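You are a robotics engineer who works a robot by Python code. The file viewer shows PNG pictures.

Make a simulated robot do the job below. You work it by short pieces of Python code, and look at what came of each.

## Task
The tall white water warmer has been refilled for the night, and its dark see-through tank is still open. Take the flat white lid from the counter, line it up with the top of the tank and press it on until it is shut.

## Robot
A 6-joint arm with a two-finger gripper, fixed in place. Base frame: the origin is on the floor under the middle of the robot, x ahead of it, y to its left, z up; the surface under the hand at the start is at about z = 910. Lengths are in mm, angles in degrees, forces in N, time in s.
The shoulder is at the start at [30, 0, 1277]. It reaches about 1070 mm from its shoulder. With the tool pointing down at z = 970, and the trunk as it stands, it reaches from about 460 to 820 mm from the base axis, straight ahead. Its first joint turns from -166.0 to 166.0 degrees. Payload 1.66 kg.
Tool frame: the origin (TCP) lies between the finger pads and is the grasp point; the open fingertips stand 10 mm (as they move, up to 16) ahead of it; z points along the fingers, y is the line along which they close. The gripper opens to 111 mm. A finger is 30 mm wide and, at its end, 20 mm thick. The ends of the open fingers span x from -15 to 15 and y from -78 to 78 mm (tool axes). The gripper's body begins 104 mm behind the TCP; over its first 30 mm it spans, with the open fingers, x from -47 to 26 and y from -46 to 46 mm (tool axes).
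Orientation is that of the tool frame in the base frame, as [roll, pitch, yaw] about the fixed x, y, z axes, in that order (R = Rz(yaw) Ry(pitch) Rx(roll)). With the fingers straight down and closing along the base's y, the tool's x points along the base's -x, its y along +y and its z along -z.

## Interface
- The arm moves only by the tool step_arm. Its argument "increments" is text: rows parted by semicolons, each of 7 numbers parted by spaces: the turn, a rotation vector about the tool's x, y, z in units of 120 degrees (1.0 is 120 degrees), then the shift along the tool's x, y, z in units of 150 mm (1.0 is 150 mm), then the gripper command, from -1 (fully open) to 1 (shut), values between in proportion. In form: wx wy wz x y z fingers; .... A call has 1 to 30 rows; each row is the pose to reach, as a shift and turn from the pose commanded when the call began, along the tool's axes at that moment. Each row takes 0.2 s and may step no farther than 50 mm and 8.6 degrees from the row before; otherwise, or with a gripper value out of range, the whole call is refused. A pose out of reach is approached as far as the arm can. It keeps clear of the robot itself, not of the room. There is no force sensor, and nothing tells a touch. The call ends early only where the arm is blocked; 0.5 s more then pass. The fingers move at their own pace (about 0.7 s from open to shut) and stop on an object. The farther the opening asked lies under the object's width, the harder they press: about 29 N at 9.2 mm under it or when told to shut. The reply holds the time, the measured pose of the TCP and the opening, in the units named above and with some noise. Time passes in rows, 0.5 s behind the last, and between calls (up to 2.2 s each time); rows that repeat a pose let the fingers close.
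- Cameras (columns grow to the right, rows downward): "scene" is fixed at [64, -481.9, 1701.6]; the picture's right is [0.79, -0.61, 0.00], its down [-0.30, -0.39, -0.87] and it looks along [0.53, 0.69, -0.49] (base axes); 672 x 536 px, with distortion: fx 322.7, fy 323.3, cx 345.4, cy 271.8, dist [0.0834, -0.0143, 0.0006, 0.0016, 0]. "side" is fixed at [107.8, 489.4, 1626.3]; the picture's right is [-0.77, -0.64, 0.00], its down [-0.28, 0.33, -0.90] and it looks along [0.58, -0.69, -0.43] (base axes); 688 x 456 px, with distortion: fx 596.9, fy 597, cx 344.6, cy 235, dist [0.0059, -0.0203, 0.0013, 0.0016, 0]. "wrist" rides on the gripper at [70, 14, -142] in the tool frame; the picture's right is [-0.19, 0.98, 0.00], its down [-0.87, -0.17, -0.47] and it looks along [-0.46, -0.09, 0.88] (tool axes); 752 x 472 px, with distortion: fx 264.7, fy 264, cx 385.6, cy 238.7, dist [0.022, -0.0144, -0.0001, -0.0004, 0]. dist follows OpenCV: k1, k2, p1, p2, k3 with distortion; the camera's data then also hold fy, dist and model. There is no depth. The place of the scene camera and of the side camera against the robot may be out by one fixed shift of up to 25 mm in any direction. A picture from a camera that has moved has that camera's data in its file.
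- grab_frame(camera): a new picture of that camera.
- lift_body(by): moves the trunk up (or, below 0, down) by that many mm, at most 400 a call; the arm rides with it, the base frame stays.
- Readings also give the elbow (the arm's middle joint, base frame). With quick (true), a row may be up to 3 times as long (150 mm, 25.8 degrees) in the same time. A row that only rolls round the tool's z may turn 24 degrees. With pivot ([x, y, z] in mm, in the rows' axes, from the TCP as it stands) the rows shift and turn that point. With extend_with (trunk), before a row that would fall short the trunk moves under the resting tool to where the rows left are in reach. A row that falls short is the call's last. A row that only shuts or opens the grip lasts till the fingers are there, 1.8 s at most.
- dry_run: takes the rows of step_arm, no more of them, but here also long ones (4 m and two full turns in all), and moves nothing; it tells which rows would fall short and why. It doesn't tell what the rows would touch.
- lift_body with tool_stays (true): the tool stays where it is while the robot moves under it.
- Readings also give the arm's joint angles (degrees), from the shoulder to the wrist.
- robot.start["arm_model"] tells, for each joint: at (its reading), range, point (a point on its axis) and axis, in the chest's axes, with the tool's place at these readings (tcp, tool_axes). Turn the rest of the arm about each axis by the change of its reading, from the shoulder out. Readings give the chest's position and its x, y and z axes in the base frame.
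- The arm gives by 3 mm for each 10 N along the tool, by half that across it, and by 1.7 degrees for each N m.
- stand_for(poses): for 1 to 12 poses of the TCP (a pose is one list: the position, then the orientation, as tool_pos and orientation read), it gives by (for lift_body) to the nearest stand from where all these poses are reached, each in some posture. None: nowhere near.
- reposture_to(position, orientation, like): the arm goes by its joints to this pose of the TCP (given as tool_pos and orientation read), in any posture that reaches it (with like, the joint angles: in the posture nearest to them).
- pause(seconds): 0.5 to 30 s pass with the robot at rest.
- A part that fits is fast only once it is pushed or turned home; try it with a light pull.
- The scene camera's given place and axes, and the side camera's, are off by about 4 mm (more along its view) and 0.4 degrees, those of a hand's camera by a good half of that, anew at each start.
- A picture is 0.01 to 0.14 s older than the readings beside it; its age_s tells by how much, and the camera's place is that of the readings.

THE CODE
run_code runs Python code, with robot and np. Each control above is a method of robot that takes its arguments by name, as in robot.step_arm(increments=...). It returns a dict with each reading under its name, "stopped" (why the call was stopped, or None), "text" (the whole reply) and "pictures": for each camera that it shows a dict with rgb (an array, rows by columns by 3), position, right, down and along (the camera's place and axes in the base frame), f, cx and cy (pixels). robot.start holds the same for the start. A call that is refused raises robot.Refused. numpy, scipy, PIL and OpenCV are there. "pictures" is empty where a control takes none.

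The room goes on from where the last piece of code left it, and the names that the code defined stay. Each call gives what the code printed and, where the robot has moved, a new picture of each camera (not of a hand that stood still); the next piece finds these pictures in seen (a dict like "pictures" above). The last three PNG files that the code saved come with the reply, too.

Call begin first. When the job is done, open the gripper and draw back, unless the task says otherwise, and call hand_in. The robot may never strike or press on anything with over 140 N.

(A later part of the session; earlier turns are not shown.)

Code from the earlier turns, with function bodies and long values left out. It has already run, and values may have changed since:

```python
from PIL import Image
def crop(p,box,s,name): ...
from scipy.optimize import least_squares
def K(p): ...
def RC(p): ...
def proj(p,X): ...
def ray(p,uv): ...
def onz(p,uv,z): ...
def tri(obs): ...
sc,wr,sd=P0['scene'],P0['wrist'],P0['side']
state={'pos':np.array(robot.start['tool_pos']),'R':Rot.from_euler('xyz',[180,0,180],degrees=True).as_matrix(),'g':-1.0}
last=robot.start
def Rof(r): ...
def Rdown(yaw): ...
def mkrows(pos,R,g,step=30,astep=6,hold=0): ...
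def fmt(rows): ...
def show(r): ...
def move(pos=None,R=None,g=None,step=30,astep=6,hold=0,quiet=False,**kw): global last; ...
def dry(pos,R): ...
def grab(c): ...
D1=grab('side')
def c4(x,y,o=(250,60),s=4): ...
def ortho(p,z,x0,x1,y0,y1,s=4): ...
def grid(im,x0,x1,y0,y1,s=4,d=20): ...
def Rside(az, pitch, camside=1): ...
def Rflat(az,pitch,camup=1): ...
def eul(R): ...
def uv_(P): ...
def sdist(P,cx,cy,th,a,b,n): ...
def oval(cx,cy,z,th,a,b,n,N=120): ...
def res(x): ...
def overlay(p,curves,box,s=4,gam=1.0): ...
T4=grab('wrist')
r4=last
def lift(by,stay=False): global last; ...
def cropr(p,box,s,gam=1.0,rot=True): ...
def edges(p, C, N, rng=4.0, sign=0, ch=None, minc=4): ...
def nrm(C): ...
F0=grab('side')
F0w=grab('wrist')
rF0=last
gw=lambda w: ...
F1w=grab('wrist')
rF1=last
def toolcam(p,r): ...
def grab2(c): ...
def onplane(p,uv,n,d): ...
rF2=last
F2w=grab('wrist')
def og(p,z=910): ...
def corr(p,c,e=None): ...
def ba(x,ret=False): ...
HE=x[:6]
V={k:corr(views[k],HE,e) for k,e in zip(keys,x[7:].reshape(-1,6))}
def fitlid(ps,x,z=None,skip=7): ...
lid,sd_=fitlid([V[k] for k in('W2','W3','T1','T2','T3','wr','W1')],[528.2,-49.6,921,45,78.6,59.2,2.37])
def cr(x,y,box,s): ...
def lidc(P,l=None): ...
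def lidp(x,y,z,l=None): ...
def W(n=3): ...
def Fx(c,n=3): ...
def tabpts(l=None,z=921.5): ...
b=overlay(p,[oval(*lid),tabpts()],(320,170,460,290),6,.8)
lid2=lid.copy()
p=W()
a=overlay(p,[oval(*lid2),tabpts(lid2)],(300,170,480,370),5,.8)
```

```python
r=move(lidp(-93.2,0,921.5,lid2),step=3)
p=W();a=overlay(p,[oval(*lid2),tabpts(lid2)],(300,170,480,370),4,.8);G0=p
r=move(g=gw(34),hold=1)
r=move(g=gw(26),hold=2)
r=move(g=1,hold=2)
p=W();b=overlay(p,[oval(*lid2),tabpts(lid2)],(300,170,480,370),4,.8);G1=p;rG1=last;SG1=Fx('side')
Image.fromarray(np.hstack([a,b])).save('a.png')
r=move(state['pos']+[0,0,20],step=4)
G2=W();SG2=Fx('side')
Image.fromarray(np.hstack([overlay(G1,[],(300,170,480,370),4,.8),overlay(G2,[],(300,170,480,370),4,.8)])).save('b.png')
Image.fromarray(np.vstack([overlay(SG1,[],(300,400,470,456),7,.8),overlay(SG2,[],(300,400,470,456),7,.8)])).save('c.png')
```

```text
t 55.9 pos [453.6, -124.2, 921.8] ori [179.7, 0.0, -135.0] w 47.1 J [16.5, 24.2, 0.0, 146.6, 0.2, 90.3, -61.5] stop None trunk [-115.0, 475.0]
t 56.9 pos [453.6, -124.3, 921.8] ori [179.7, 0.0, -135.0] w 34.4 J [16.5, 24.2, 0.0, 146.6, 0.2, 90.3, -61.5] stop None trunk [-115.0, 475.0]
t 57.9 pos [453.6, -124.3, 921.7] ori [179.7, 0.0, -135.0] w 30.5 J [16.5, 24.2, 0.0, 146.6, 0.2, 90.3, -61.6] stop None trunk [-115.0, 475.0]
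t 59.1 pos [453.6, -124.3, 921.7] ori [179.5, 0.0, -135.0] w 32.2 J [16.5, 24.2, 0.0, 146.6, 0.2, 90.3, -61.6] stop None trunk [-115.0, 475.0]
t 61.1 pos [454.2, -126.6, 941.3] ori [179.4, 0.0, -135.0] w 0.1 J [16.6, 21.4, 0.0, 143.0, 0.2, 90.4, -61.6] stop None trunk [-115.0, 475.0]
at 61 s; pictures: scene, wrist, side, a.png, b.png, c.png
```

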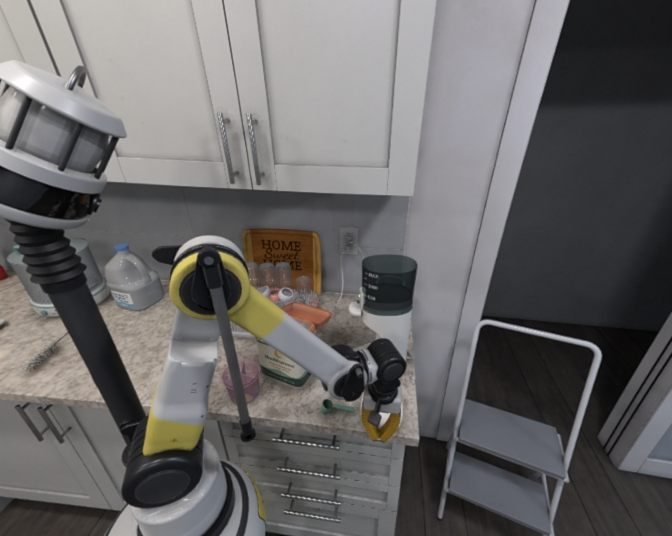

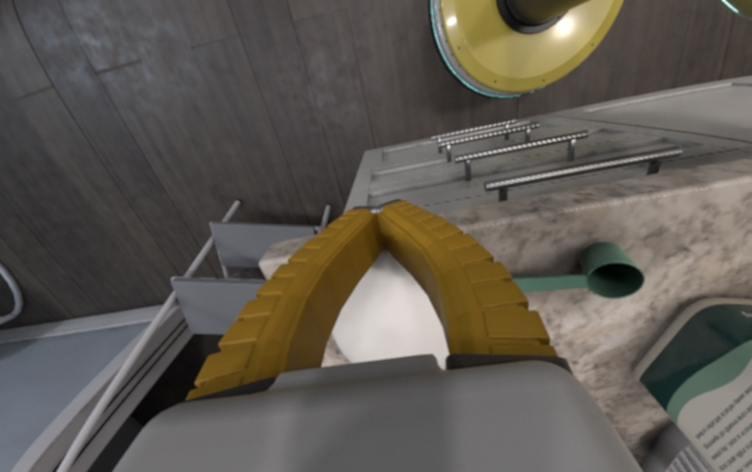

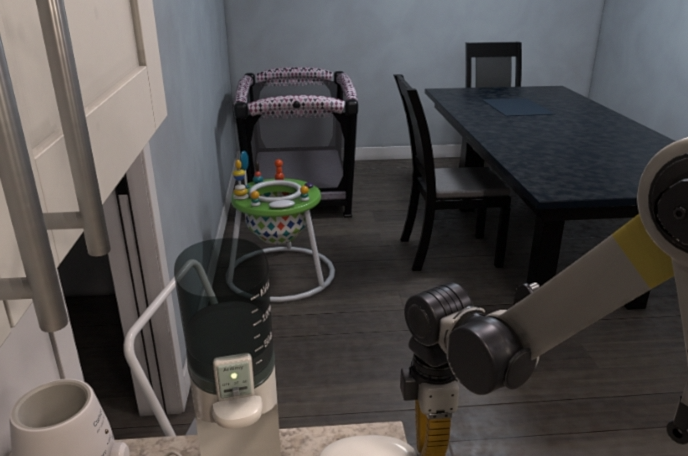

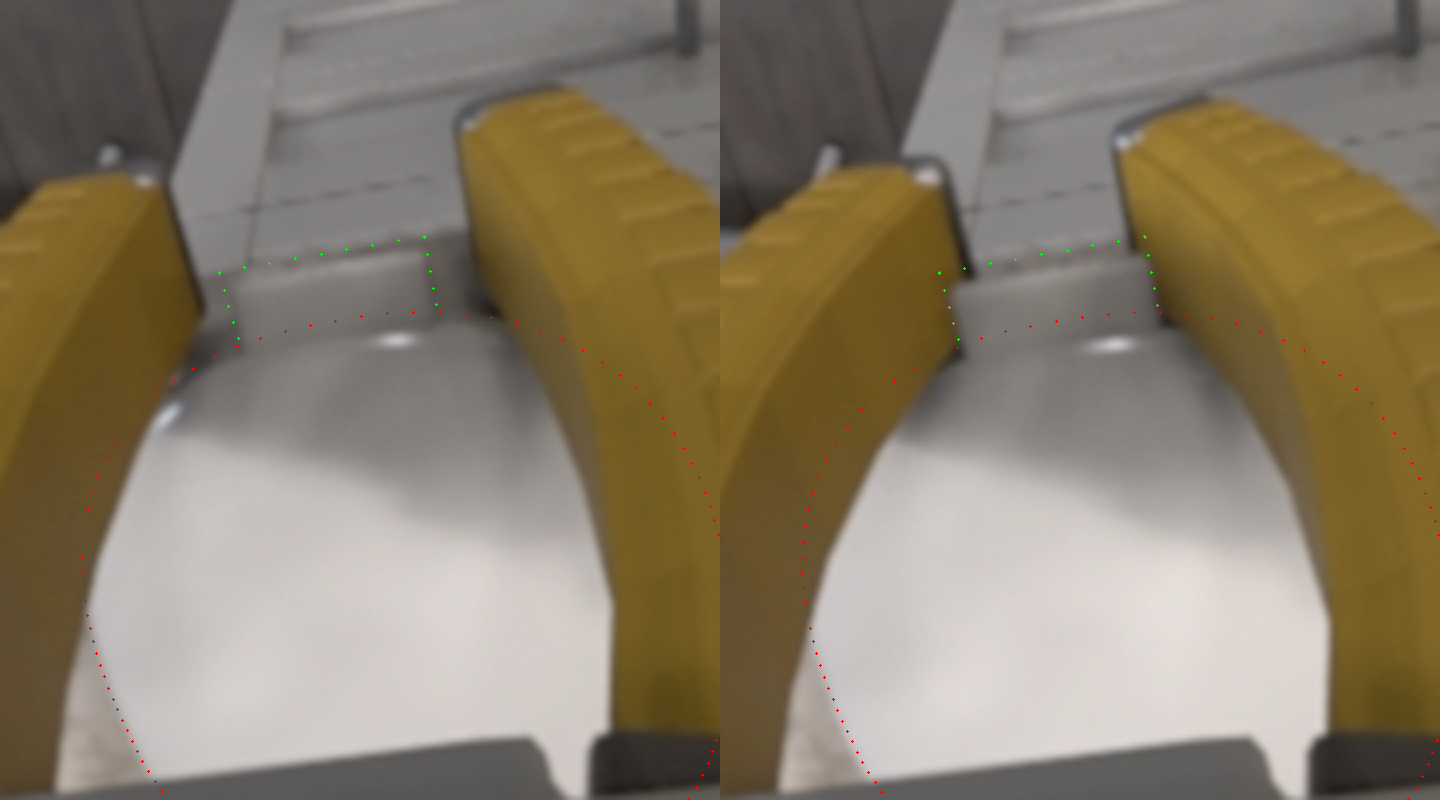

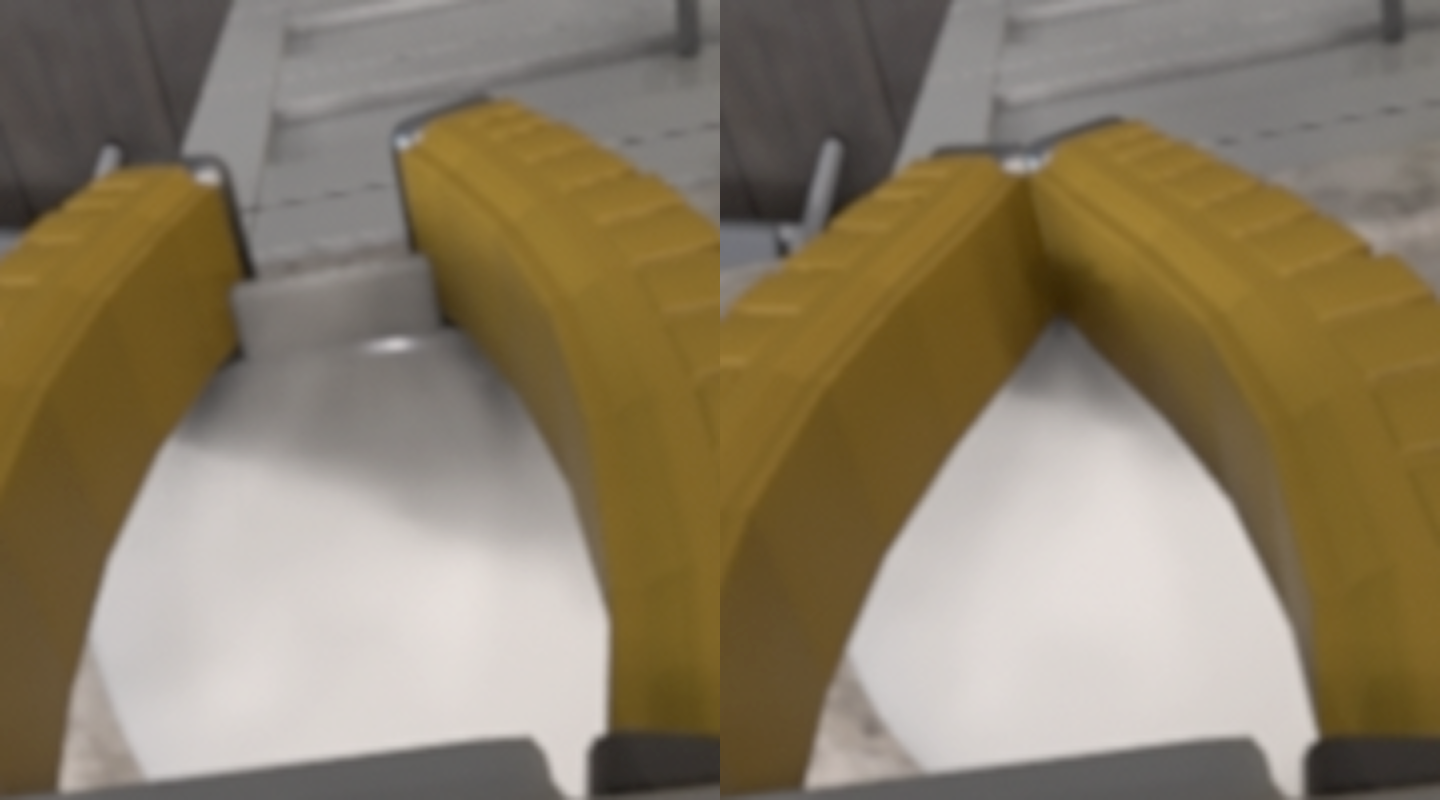

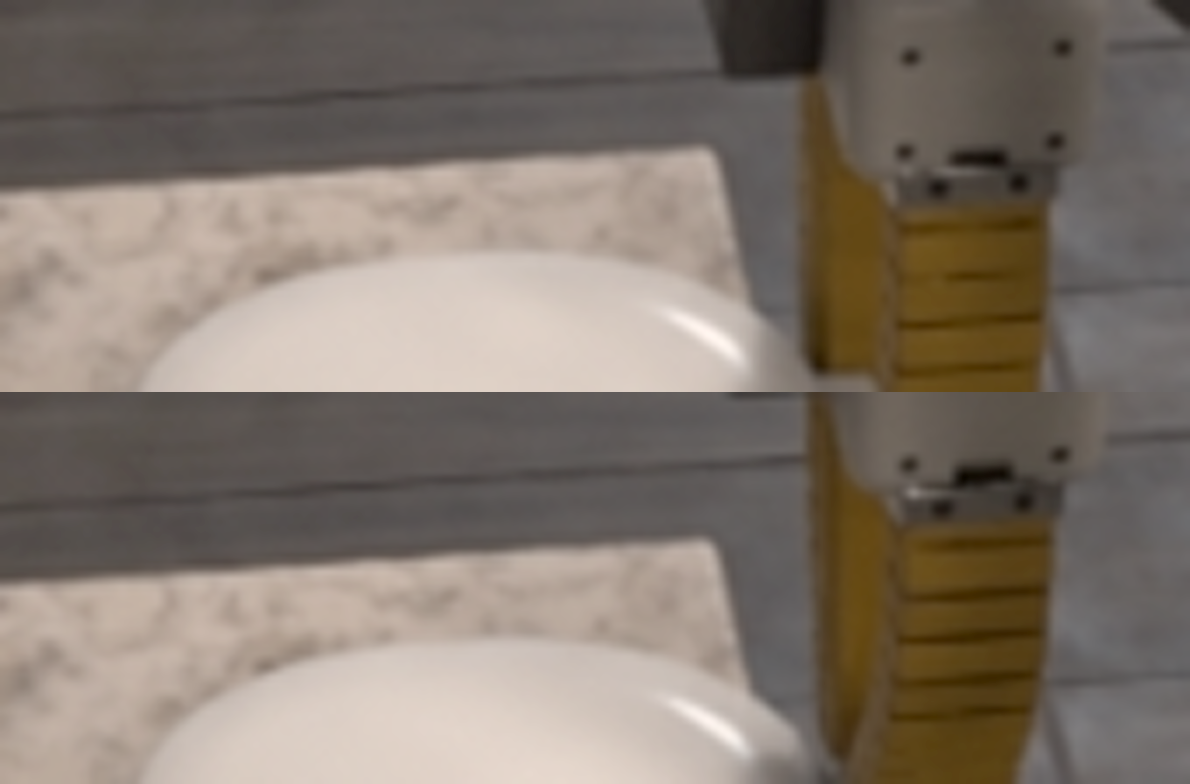

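```python
r=move(state['pos']+[0,0,25],g=1)
r=move(g=-1,hold=2)
r=move(lidp(-60,0,1010,lid2))
p=W();Lp=p
def fitlid1(p,x,skip=7,rng=3,free=(0,1,3),thr=8):
    x=np.array(x,float);free=list(free)
    for it in range(4):
        Cl=oval(*x);e,st=edges(p,Cl,nrm(Cl),rng,-1,2)
        ok=(st>thr)&(np.abs(np.arange(120)-60)>skip)
        def f(y):
            xx=x.copy();xx[free]=y;return sdist(onz(p,e[ok],xx[2]),xx[0],xx[1],*xx[3:])
        s=least_squares(f,x[free],loss='cauchy',f_scale=.4);x[free]=s.x
    return x,np.median(np.abs(s.fun)),ok.sum()
lid3,m_,n_=fitlid1(p,lid2);print(np.round(lid2,2).tolist(),np.round(lid3,2).tolist(),m_,n_)
Image.fromarray(overlay(p,[oval(*lid3),tabpts(lid3)],(290,140,500,340),5,.8)).save('a.png')
TC=toolcam(G1,rG1);o=(300,170)
print('loaded R',onplane(TC,[c4(*q,o) for q in [(396,135),(403,150),(445,190),(490,235),(545,315),(575,385),(600,480)]],[1,0,0],13))
print('loaded far R',onplane(TC,[c4(*q,o) for q in [(445,322),(470,345),(520,410),(568,490),(610,620),(608,730)]],[1,0,0],-13))
print('loaded far L',onplane(TC,[c4(*q,o) for q in [(240,345),(205,380),(160,450),(108,555),(73,690),(58,790)]],[1,0,0],-13))
print('tab',onplane(TC,[c4(*q,o) for q in [(232,286),(427,258)]],[1,0,0],-3.8))
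```

```text
t 61.8 pos [454.4, -125.1, 965.9] ori [179.4, 0.0, -135.0] w 0.1 J [16.7, 18.0, 0.0, 138.4, 0.2, 90.5, -61.7] stop None trunk [-115.0, 475.0]
t 63.6 pos [454.7, -125.2, 965.7] ori [179.6, 0.1, -134.9] w 110.9 J [16.7, 18.0, 0.0, 138.4, 0.2, 90.4, -61.7] stop None trunk [-115.0, 475.0]
t 64.5 pos [478.8, -102.7, 1009.5] ori [179.5, -0.2, -135.0] w 110.9 J [13.0, 14.8, 0.0, 129.6, 0.1, 90.5, -58.0] stop None trunk [-115.0, 475.0]
[520.13, -59.17, 922.17, 45.05, 78.53, 59.09, 2.36] [522.54, -61.99, 922.17, 43.44, 78.53, 59.09, 2.36] 0.15765896673778546 105
loaded R [[ 13.   13.4   2.9]
 [ 13.   14.1  -3.4]
 [ 13.   18.8 -19.6]
 [ 13.   22.8 -34.2]
 [ 13.   25.9 -53.4]
 [ 13.   26.5 -65.9]
 [ 13.   26.  -78.8]]
loaded far R [[-13.   15.8  -8.7]
 [-13.   18.8 -16. ]
 [-13.   23.4 -33.1]
 [-13.   26.5 -49.4]
 [-13.   27.  -68.8]
 [-13.   24.1 -80.9]]
loaded far L [[-13.  -15.7  -5.6]
 [-13.  -20.2 -14. ]
 [-13.  -24.5 -29.5]
 [-13.  -27.8 -48.9]
 [-13.  -27.4 -68.4]
 [-13.  -26.1 -79.9]]
tab [[ -3.8 -14.9  -3.5]
 [ -3.8  14.8  -5.1]]
at 64 s; pictures: scene, wrist, side, a.png
```

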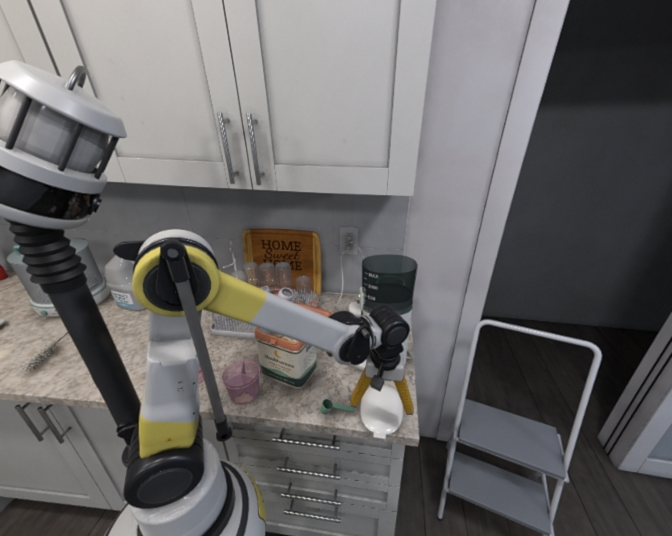

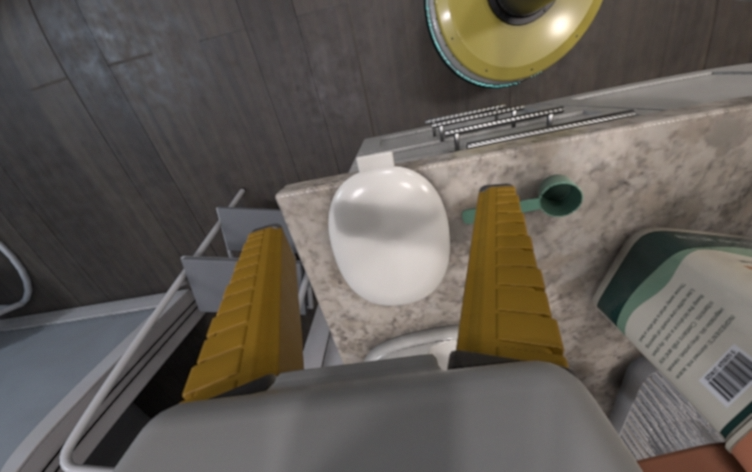

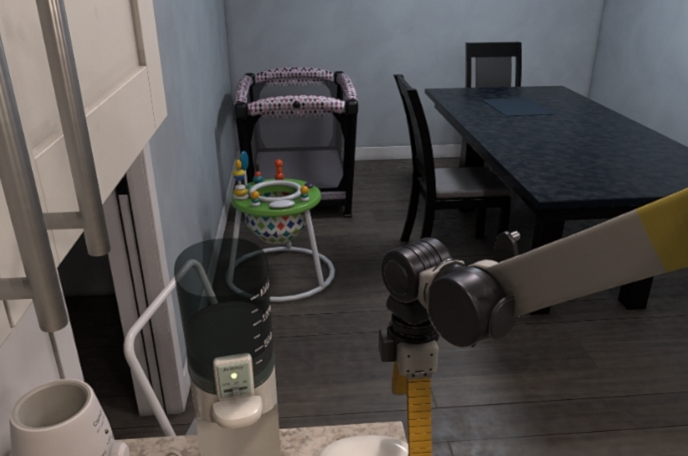

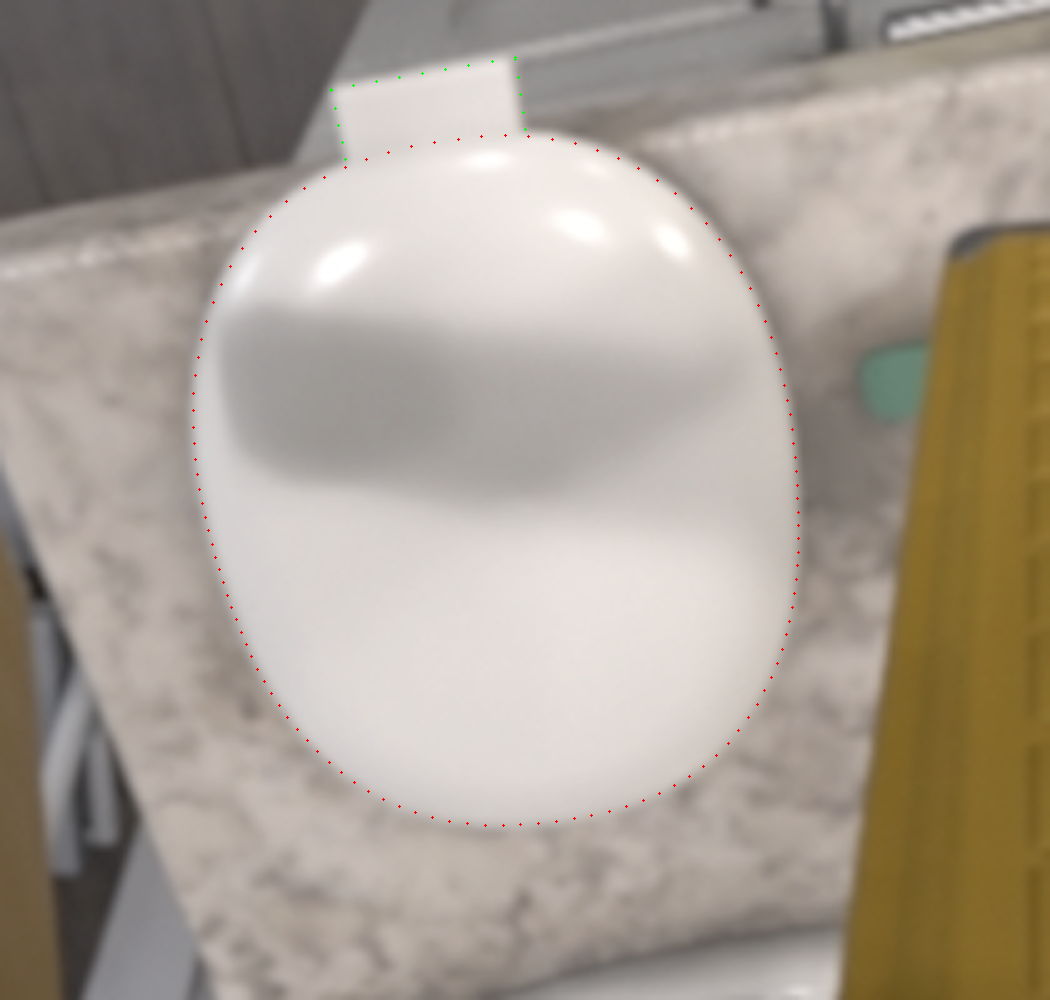

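```python
Rg=Rdown(lid3[3])
r=move(lidp(-95,0,960,lid3),Rg,g=gw(55))
r=move(lidp(-95,0,925,lid3),step=10)
r=move(lidp(-93,0,912,lid3),step=4)
ims=[];bx=(310,180,470,340)
p=W();ims.append(overlay(p,[oval(*lid3),tabpts(lid3)],bx,4,.8))
for w in (32,24,18):
    r=move(g=gw(w),hold=3)
    p=W();ims.append(overlay(p,[oval(*lid3),tabpts(lid3)],bx,4,.8))
G1=p;rG1=last;SG1=Fx('side')
Image.fromarray(np.vstack([np.hstack(ims[:2]),np.hstack(ims[2:])])).save('a.png')
```

```text
t 65.6 pos [452.9, -126.7, 958.7] ori [179.9, 0.2, -136.4] w 54.8 J [16.9, 18.5, 0.0, 139.7, 0.3, 90.1, -60.5] stop None trunk [-115.0, 475.0]
t 66.8 pos [454.1, -127.3, 924.3] ori [179.9, 0.2, -136.4] w 54.8 J [16.9, 23.7, 0.0, 146.2, 0.3, 90.1, -60.5] stop None trunk [-115.0, 475.0]
t 67.9 pos [455.4, -126.0, 912.7] ori [179.8, 0.2, -136.3] w 54.8 J [16.6, 25.7, 0.0, 148.4, 0.2, 90.1, -60.3] stop None trunk [-115.0, 475.0]
t 69.3 pos [455.3, -126.0, 912.9] ori [179.8, 0.2, -136.3] w 32.9 J [16.6, 25.7, 0.0, 148.4, 0.2, 90.1, -60.3] stop None trunk [-115.0, 475.0]
t 70.7 pos [455.3, -126.0, 912.9] ori [179.9, 0.2, -136.4] w 24.3 J [16.6, 25.7, 0.0, 148.4, 0.2, 90.1, -60.3] stop None trunk [-115.0, 475.0]
t 72.1 pos [455.3, -126.0, 912.8] ori [179.7, 0.2, -136.3] w 21.7 J [16.6, 25.7, 0.0, 148.4, 0.2, 90.1, -60.3] stop None trunk [-115.0, 475.0]
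at 72 s; pictures: scene, wrist, side, a.png
```

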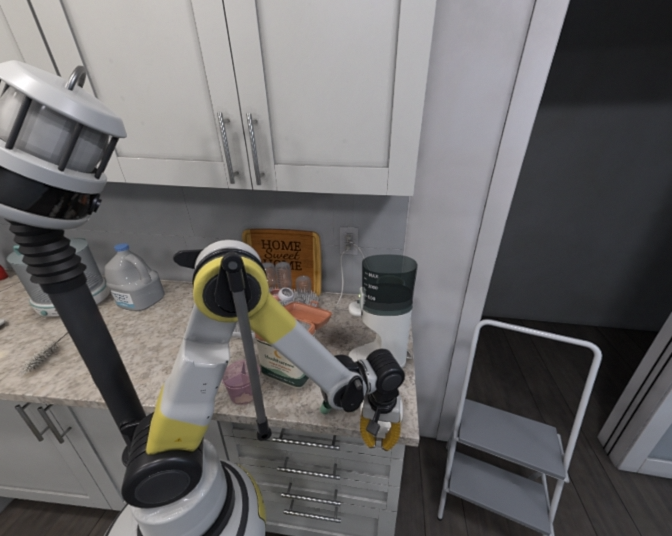

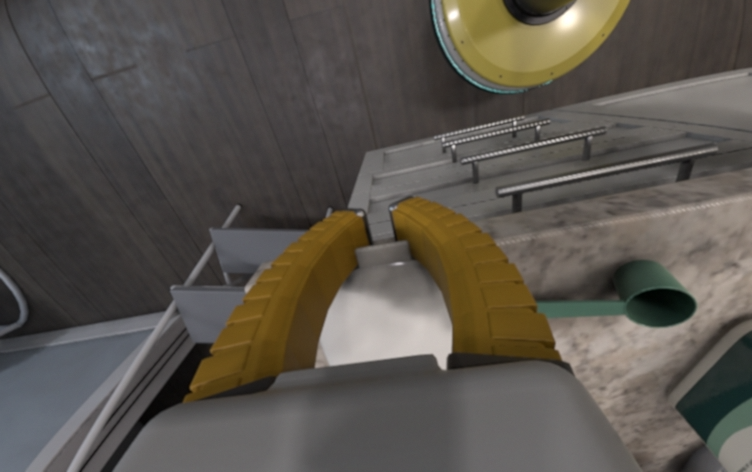

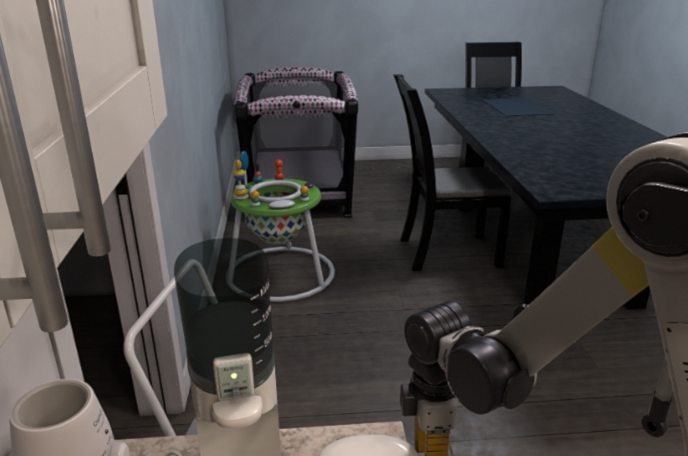

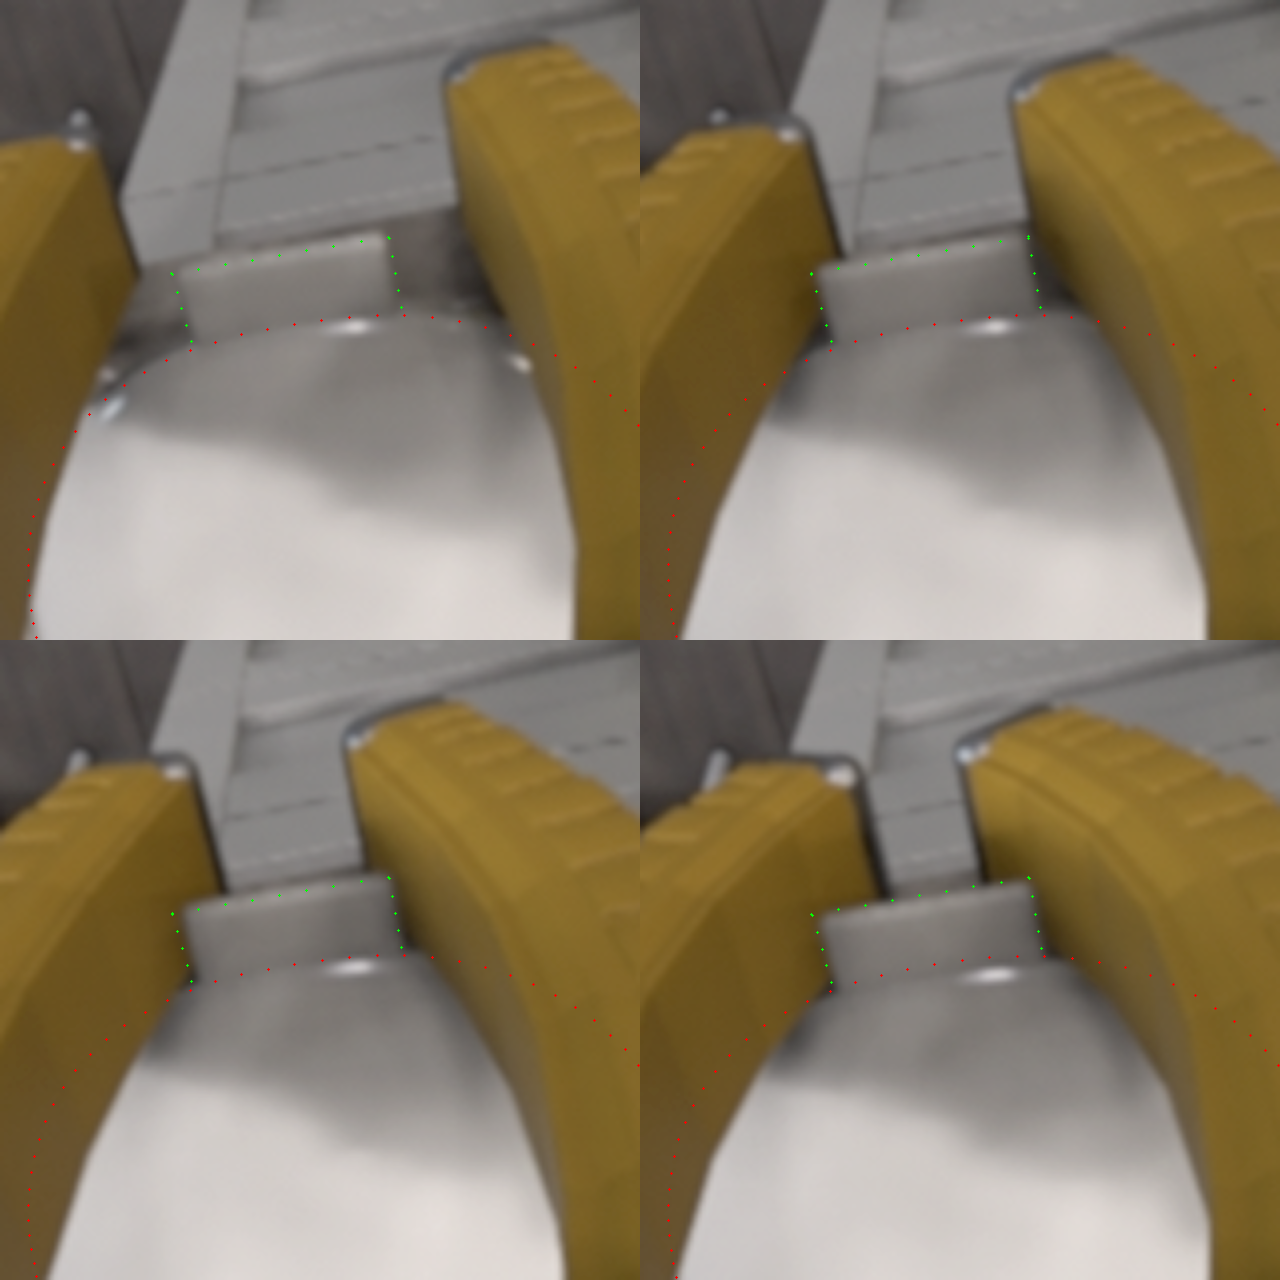

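```python
ims=[overlay(G1,[],(310,180,470,380),3,.8)];ss=[overlay(SG1,[],(300,410,470,456),7,.8)]
z0=state['pos'].copy()
for dz in (5,12):
    r=move(z0+[0,0,dz],step=3)
    p=W();ims.append(overlay(p,[],(310,180,470,380),3,.8));ss.append(overlay(Fx('side'),[],(300,410,470,456),7,.8))
Image.fromarray(np.hstack(ims)).save('a.png');Image.fromarray(np.vstack(ss)).save('b.png')
```

```text
t 72.8 pos [455.3, -125.4, 916.5] ori [179.7, 0.1, -136.3] w 21.7 J [16.6, 25.0, 0.0, 147.5, 0.2, 90.1, -60.3] stop None trunk [-115.0, 475.0]
t 73.7 pos [454.7, -125.5, 924.2] ori [179.7, 0.1, -136.3] w 21.7 J [16.6, 23.8, 0.0, 146.2, 0.2, 90.1, -60.3] stop None trunk [-115.0, 475.0]
at 74 s; pictures: scene, wrist, side, a.png, b.png
```

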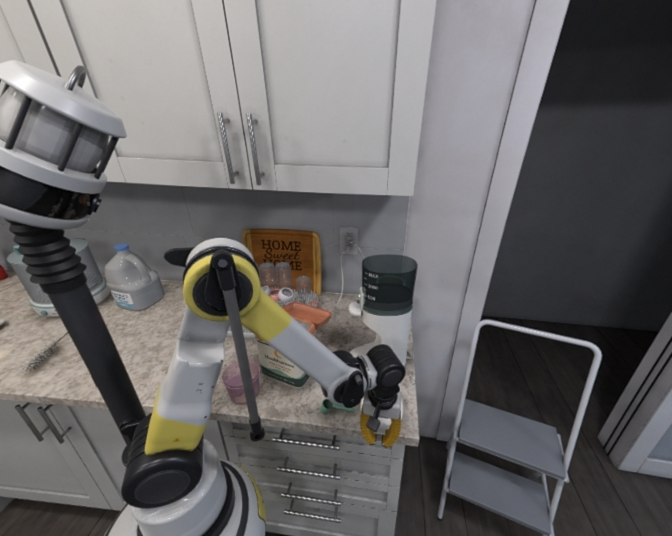

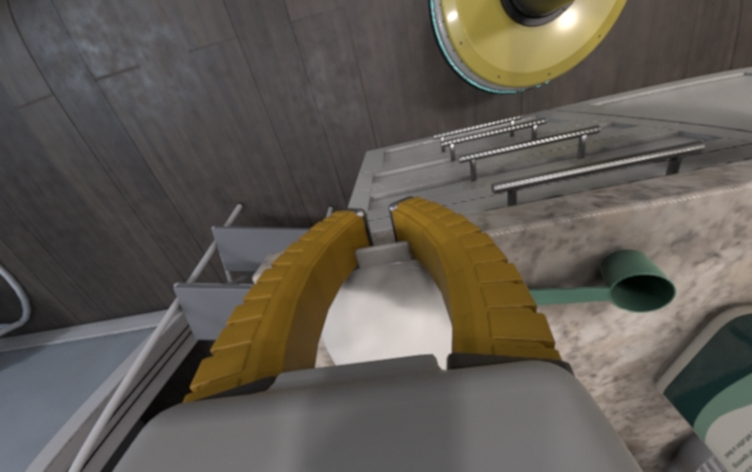

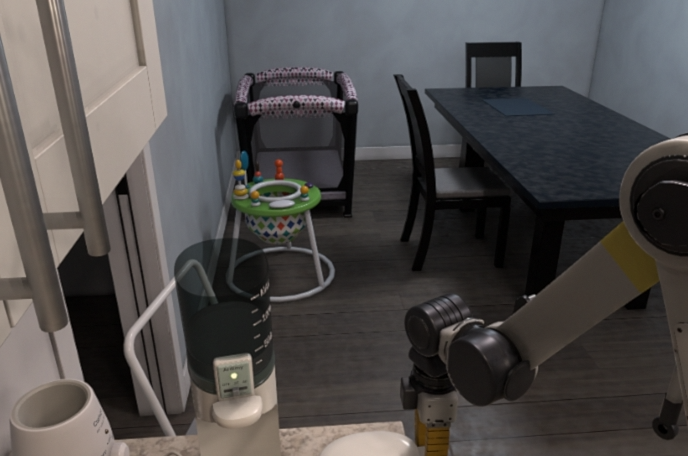

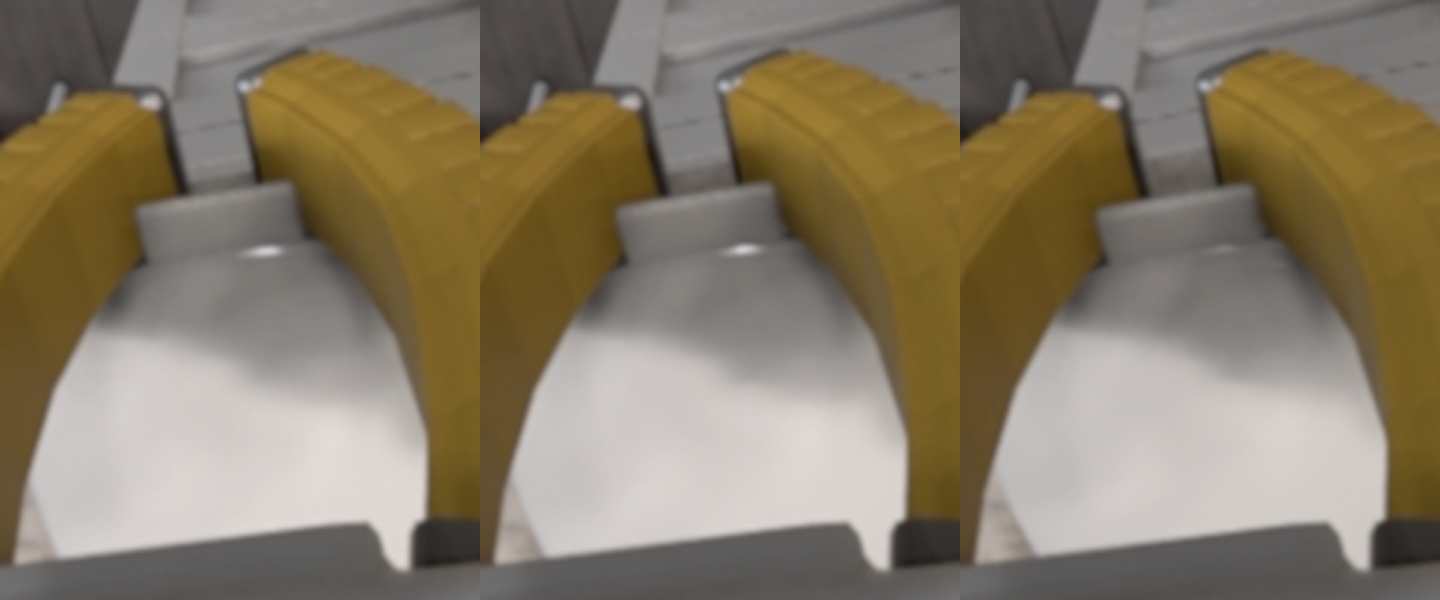

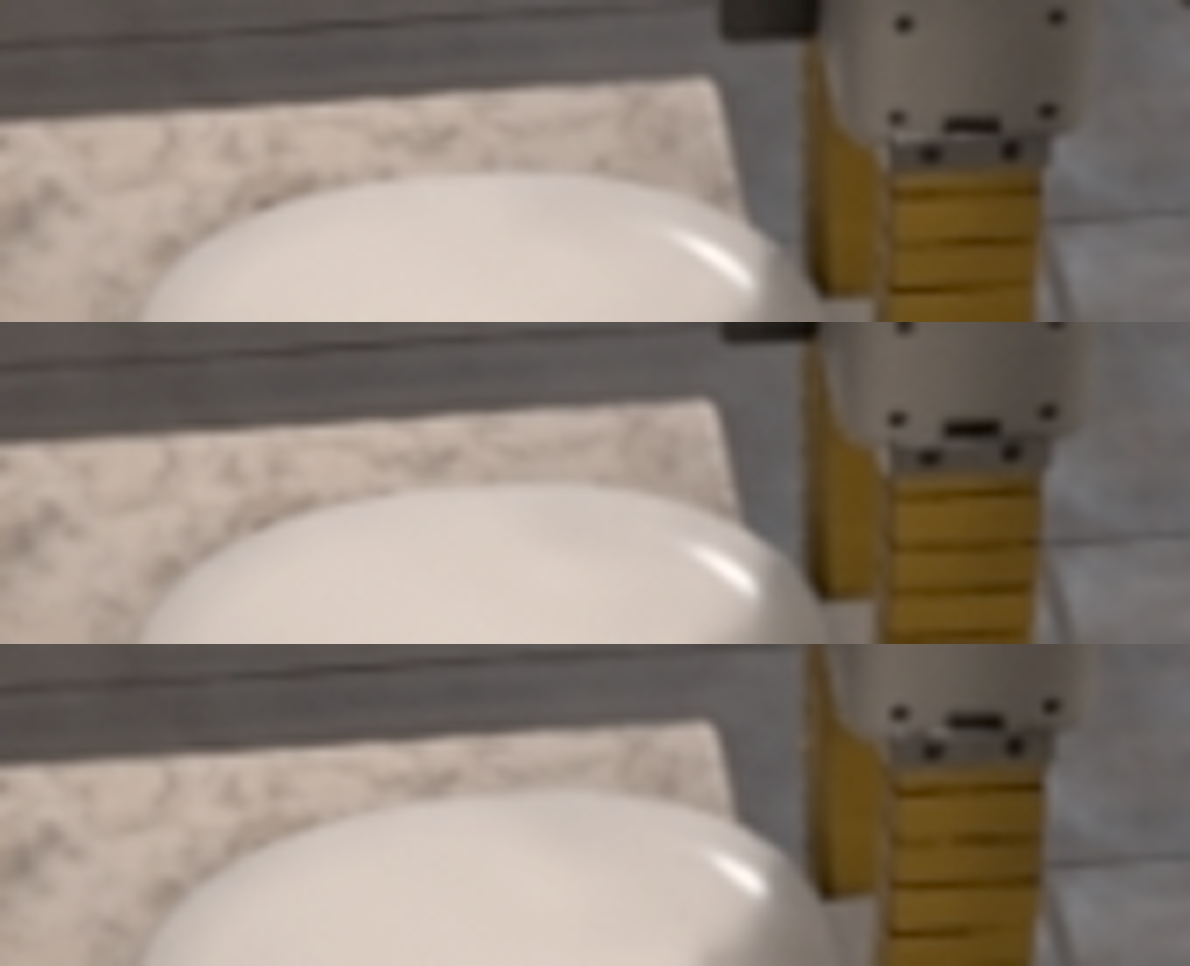

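```python
r=move(z0,step=3)
r=move(g=gw(55),hold=2)
r=move(lidp(-95,0,960,lid3),step=10)
r=move(g=-1,hold=2)
r=move(lidp(-60,0,1010,lid3))
p=W();Lp=p;rL=last
lid4,m_,n_=fitlid1(p,lid3);print(np.round(lid4,2).tolist(),m_,n_)
Image.fromarray(np.hstack([overlay(p,[],(235,205,315,305),8,.7),overlay(p,[],(455,165,535,265),8,.7)])).save('a.png')
Image.fromarray(np.hstack([overlay(F0,[],(210,160,290,230),9,.7),overlay(F0,[],(355,160,435,230),9,.7)])).save('b.png')
Image.fromarray(overlay(p,[oval(*lid4),tabpts(lid4)],(290,140,500,340),4,.8)).save('c.png')
```

```text
t 74.8 pos [454.2, -126.4, 912.8] ori [179.7, 0.1, -136.5] w 21.3 J [16.6, 25.6, 0.0, 148.3, 0.3, 90.1, -60.3] stop None trunk [-115.0, 475.0]
t 76.0 pos [454.2, -126.4, 912.8] ori [179.7, 0.1, -136.5] w 55.6 J [16.6, 25.6, 0.0, 148.3, 0.3, 90.1, -60.3] stop None trunk [-115.0, 475.0]
t 77.5 pos [453.6, -127.9, 961.1] ori [179.7, 0.1, -136.5] w 55.6 J [16.9, 18.6, 0.0, 139.7, 0.3, 90.1, -60.5] stop None trunk [-115.0, 475.0]
t 79.1 pos [453.5, -127.8, 961.2] ori [179.7, 0.1, -136.5] w 110.3 J [16.9, 18.6, 0.0, 139.7, 0.3, 90.1, -60.5] stop None trunk [-115.0, 475.0]
t 80.1 pos [478.6, -105.0, 1010.0] ori [179.7, 0.0, -136.5] w 110.3 J [13.2, 14.7, 0.0, 129.6, 0.2, 90.2, -56.8] stop None trunk [-115.0, 475.0]
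[522.17, -62.94, 922.17, 43.2, 78.53, 59.09, 2.36] 0.2007108947456924 105
at 80 s; pictures: scene, wrist, side, a.png, b.png, c.png
```

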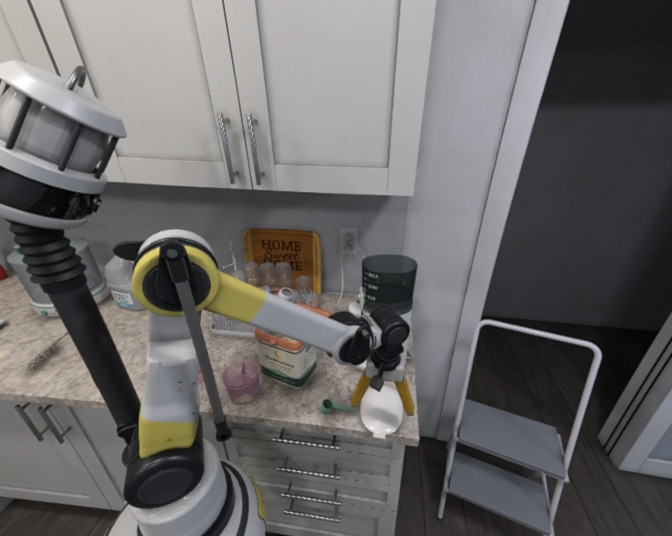

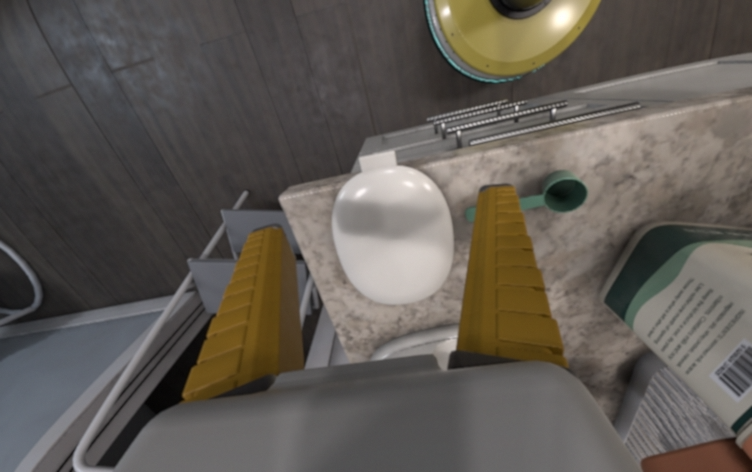

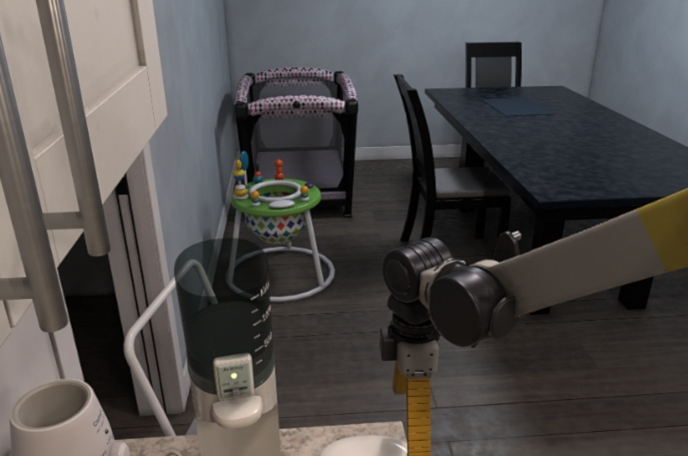

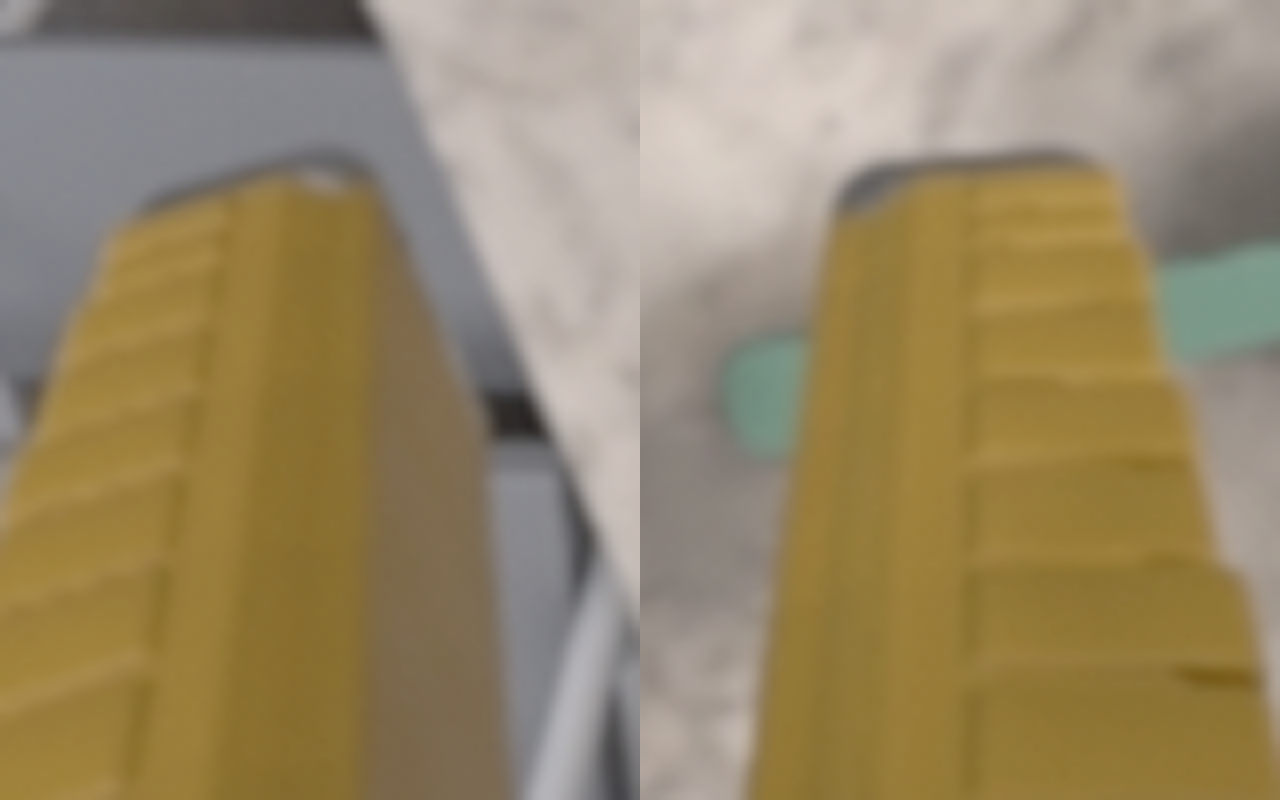

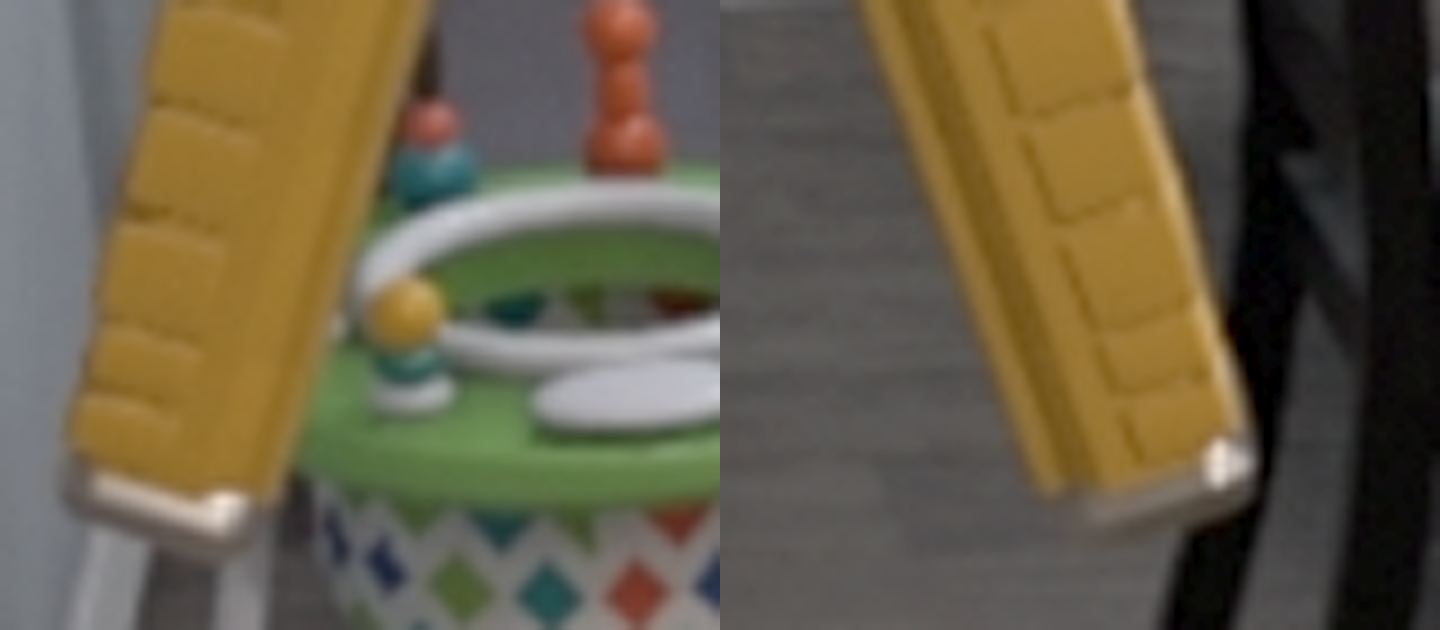

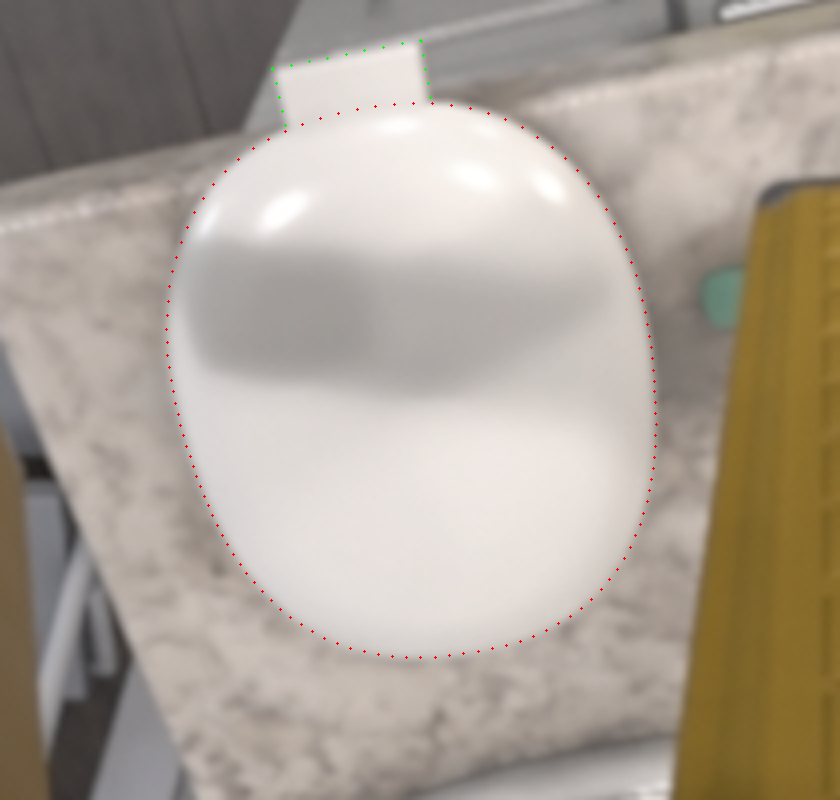

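```python
TCm=dict(Lp);TCm.update(position=np.array([70.,14,-142]),right=np.array([-.1875,.9822,0]),down=np.array([-.866,-.165,-.4722]),along=np.array([-.4637,-.089,.8815]))
print(toolcam(wr,robot.start)['position'],toolcam(T4,r4)['position'],toolcam(F1w,rF1)['position'],toolcam(F0w,rF0)['position'],toolcam(F2w,rF2)['position'])
TCm=corr(TCm,HE);print(TCm['position'])
for xx in (11,12,13,14):
    print(xx,onplane(TCm,[c4(378,195,(235,205),8),c4(197,215,(455,165),8),c4(365,790,(235,205),8),c4(110,790,(455,165),8)],[1,0,0],xx).tolist().__repr__()[:0],
      onplane(TCm,[c4(378,195,(235,205),8),c4(197,215,(455,165),8),c4(362,790,(235,205),8),c4(110,790,(455,165),8)],[1,0,0],xx).ravel(),
      onplane(TCm,[c4(487,430,(235,205),8),c4(525,790,(235,205),8)],[1,0,0],-xx).ravel())
# fixed camera calibration: LED, counter corner, rim
def ledpx(p,g,r=5):
    u=proj(p,g)[0] if len(g)==3 else np.array(g);i,j=int(round(u[1])),int(round(u[0]))
    a=p['rgb'][i-r:i+r+1,j-r:j+r+1].astype(float);w=np.clip(a[...,1]-a[...,2],0,None)*a[...,1]**2;w=np.clip(w-.4*w.max(),0,None)
    yy,xx=np.mgrid[-r:r+1,-r:r+1];return (j+(w*xx).sum()/w.sum(),i+(w*yy).sum()/w.sum())
g0=tri([(V['T1'],c4(753,213,(250,100))),(V['T2'],c4(570,373,(250,100))),(V['T4'],c4(857,350,(250,100)))])[0]
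LED=tri([(V[k],ledpx(V[k],g0)) for k in('T1','T2','T3','T4','wr')]);print(LED);LED=LED[0]
print(ledpx(D1,(234,376)),proj(D1,LED))
COR=onz(V['W3'],[c4(200,655)],911.5)[0];print(COR)
```

```text
[  71.2   12.9 -142.8] [  69.7   14.6 -141.1] [  71.    14.6 -143. ] [  70.1   14.7 -143.2] [  71.    13.1 -142.6]
[  69.6   16.7 -144.2]
11  [ 11.  -59.1   1.8  11.   61.2   5.5  11.  -33.9 -69.7  11.   36.3 -63.2] [-11.  -58.5   2.  -11.  -41.5 -44.2]
12  [ 12.  -57.8  -0.7  12.   60.5   2.9  12.  -33.1 -70.9  12.   36.  -64.6] [-12.  -59.4   3.8 -12.  -42.2 -42.9]
13  [ 13.  -56.5  -3.2  13.   59.7   0.4  13.  -32.2 -72.2  13.   35.6 -65.9] [-13.  -60.4   5.7 -13.  -43.  -41.7]
14  [ 14.  -55.3  -5.7  14.   59.   -2.2  14.  -31.4 -73.5  14.   35.3 -67.3] [-14.  -61.3   7.5 -14.  -43.7 -40.4]
(array([ 587.8,  124.9, 1174. ]), [0.5, 0.2, 0.7, 0.3, 0.4])
(np.float64(233.41787035097784), np.float64(375.2676868809591)) [[235.  361.1]]
[ 542.7 -180.9  911.5]
at 80 s; pictures: none, as the robot has not moved
```

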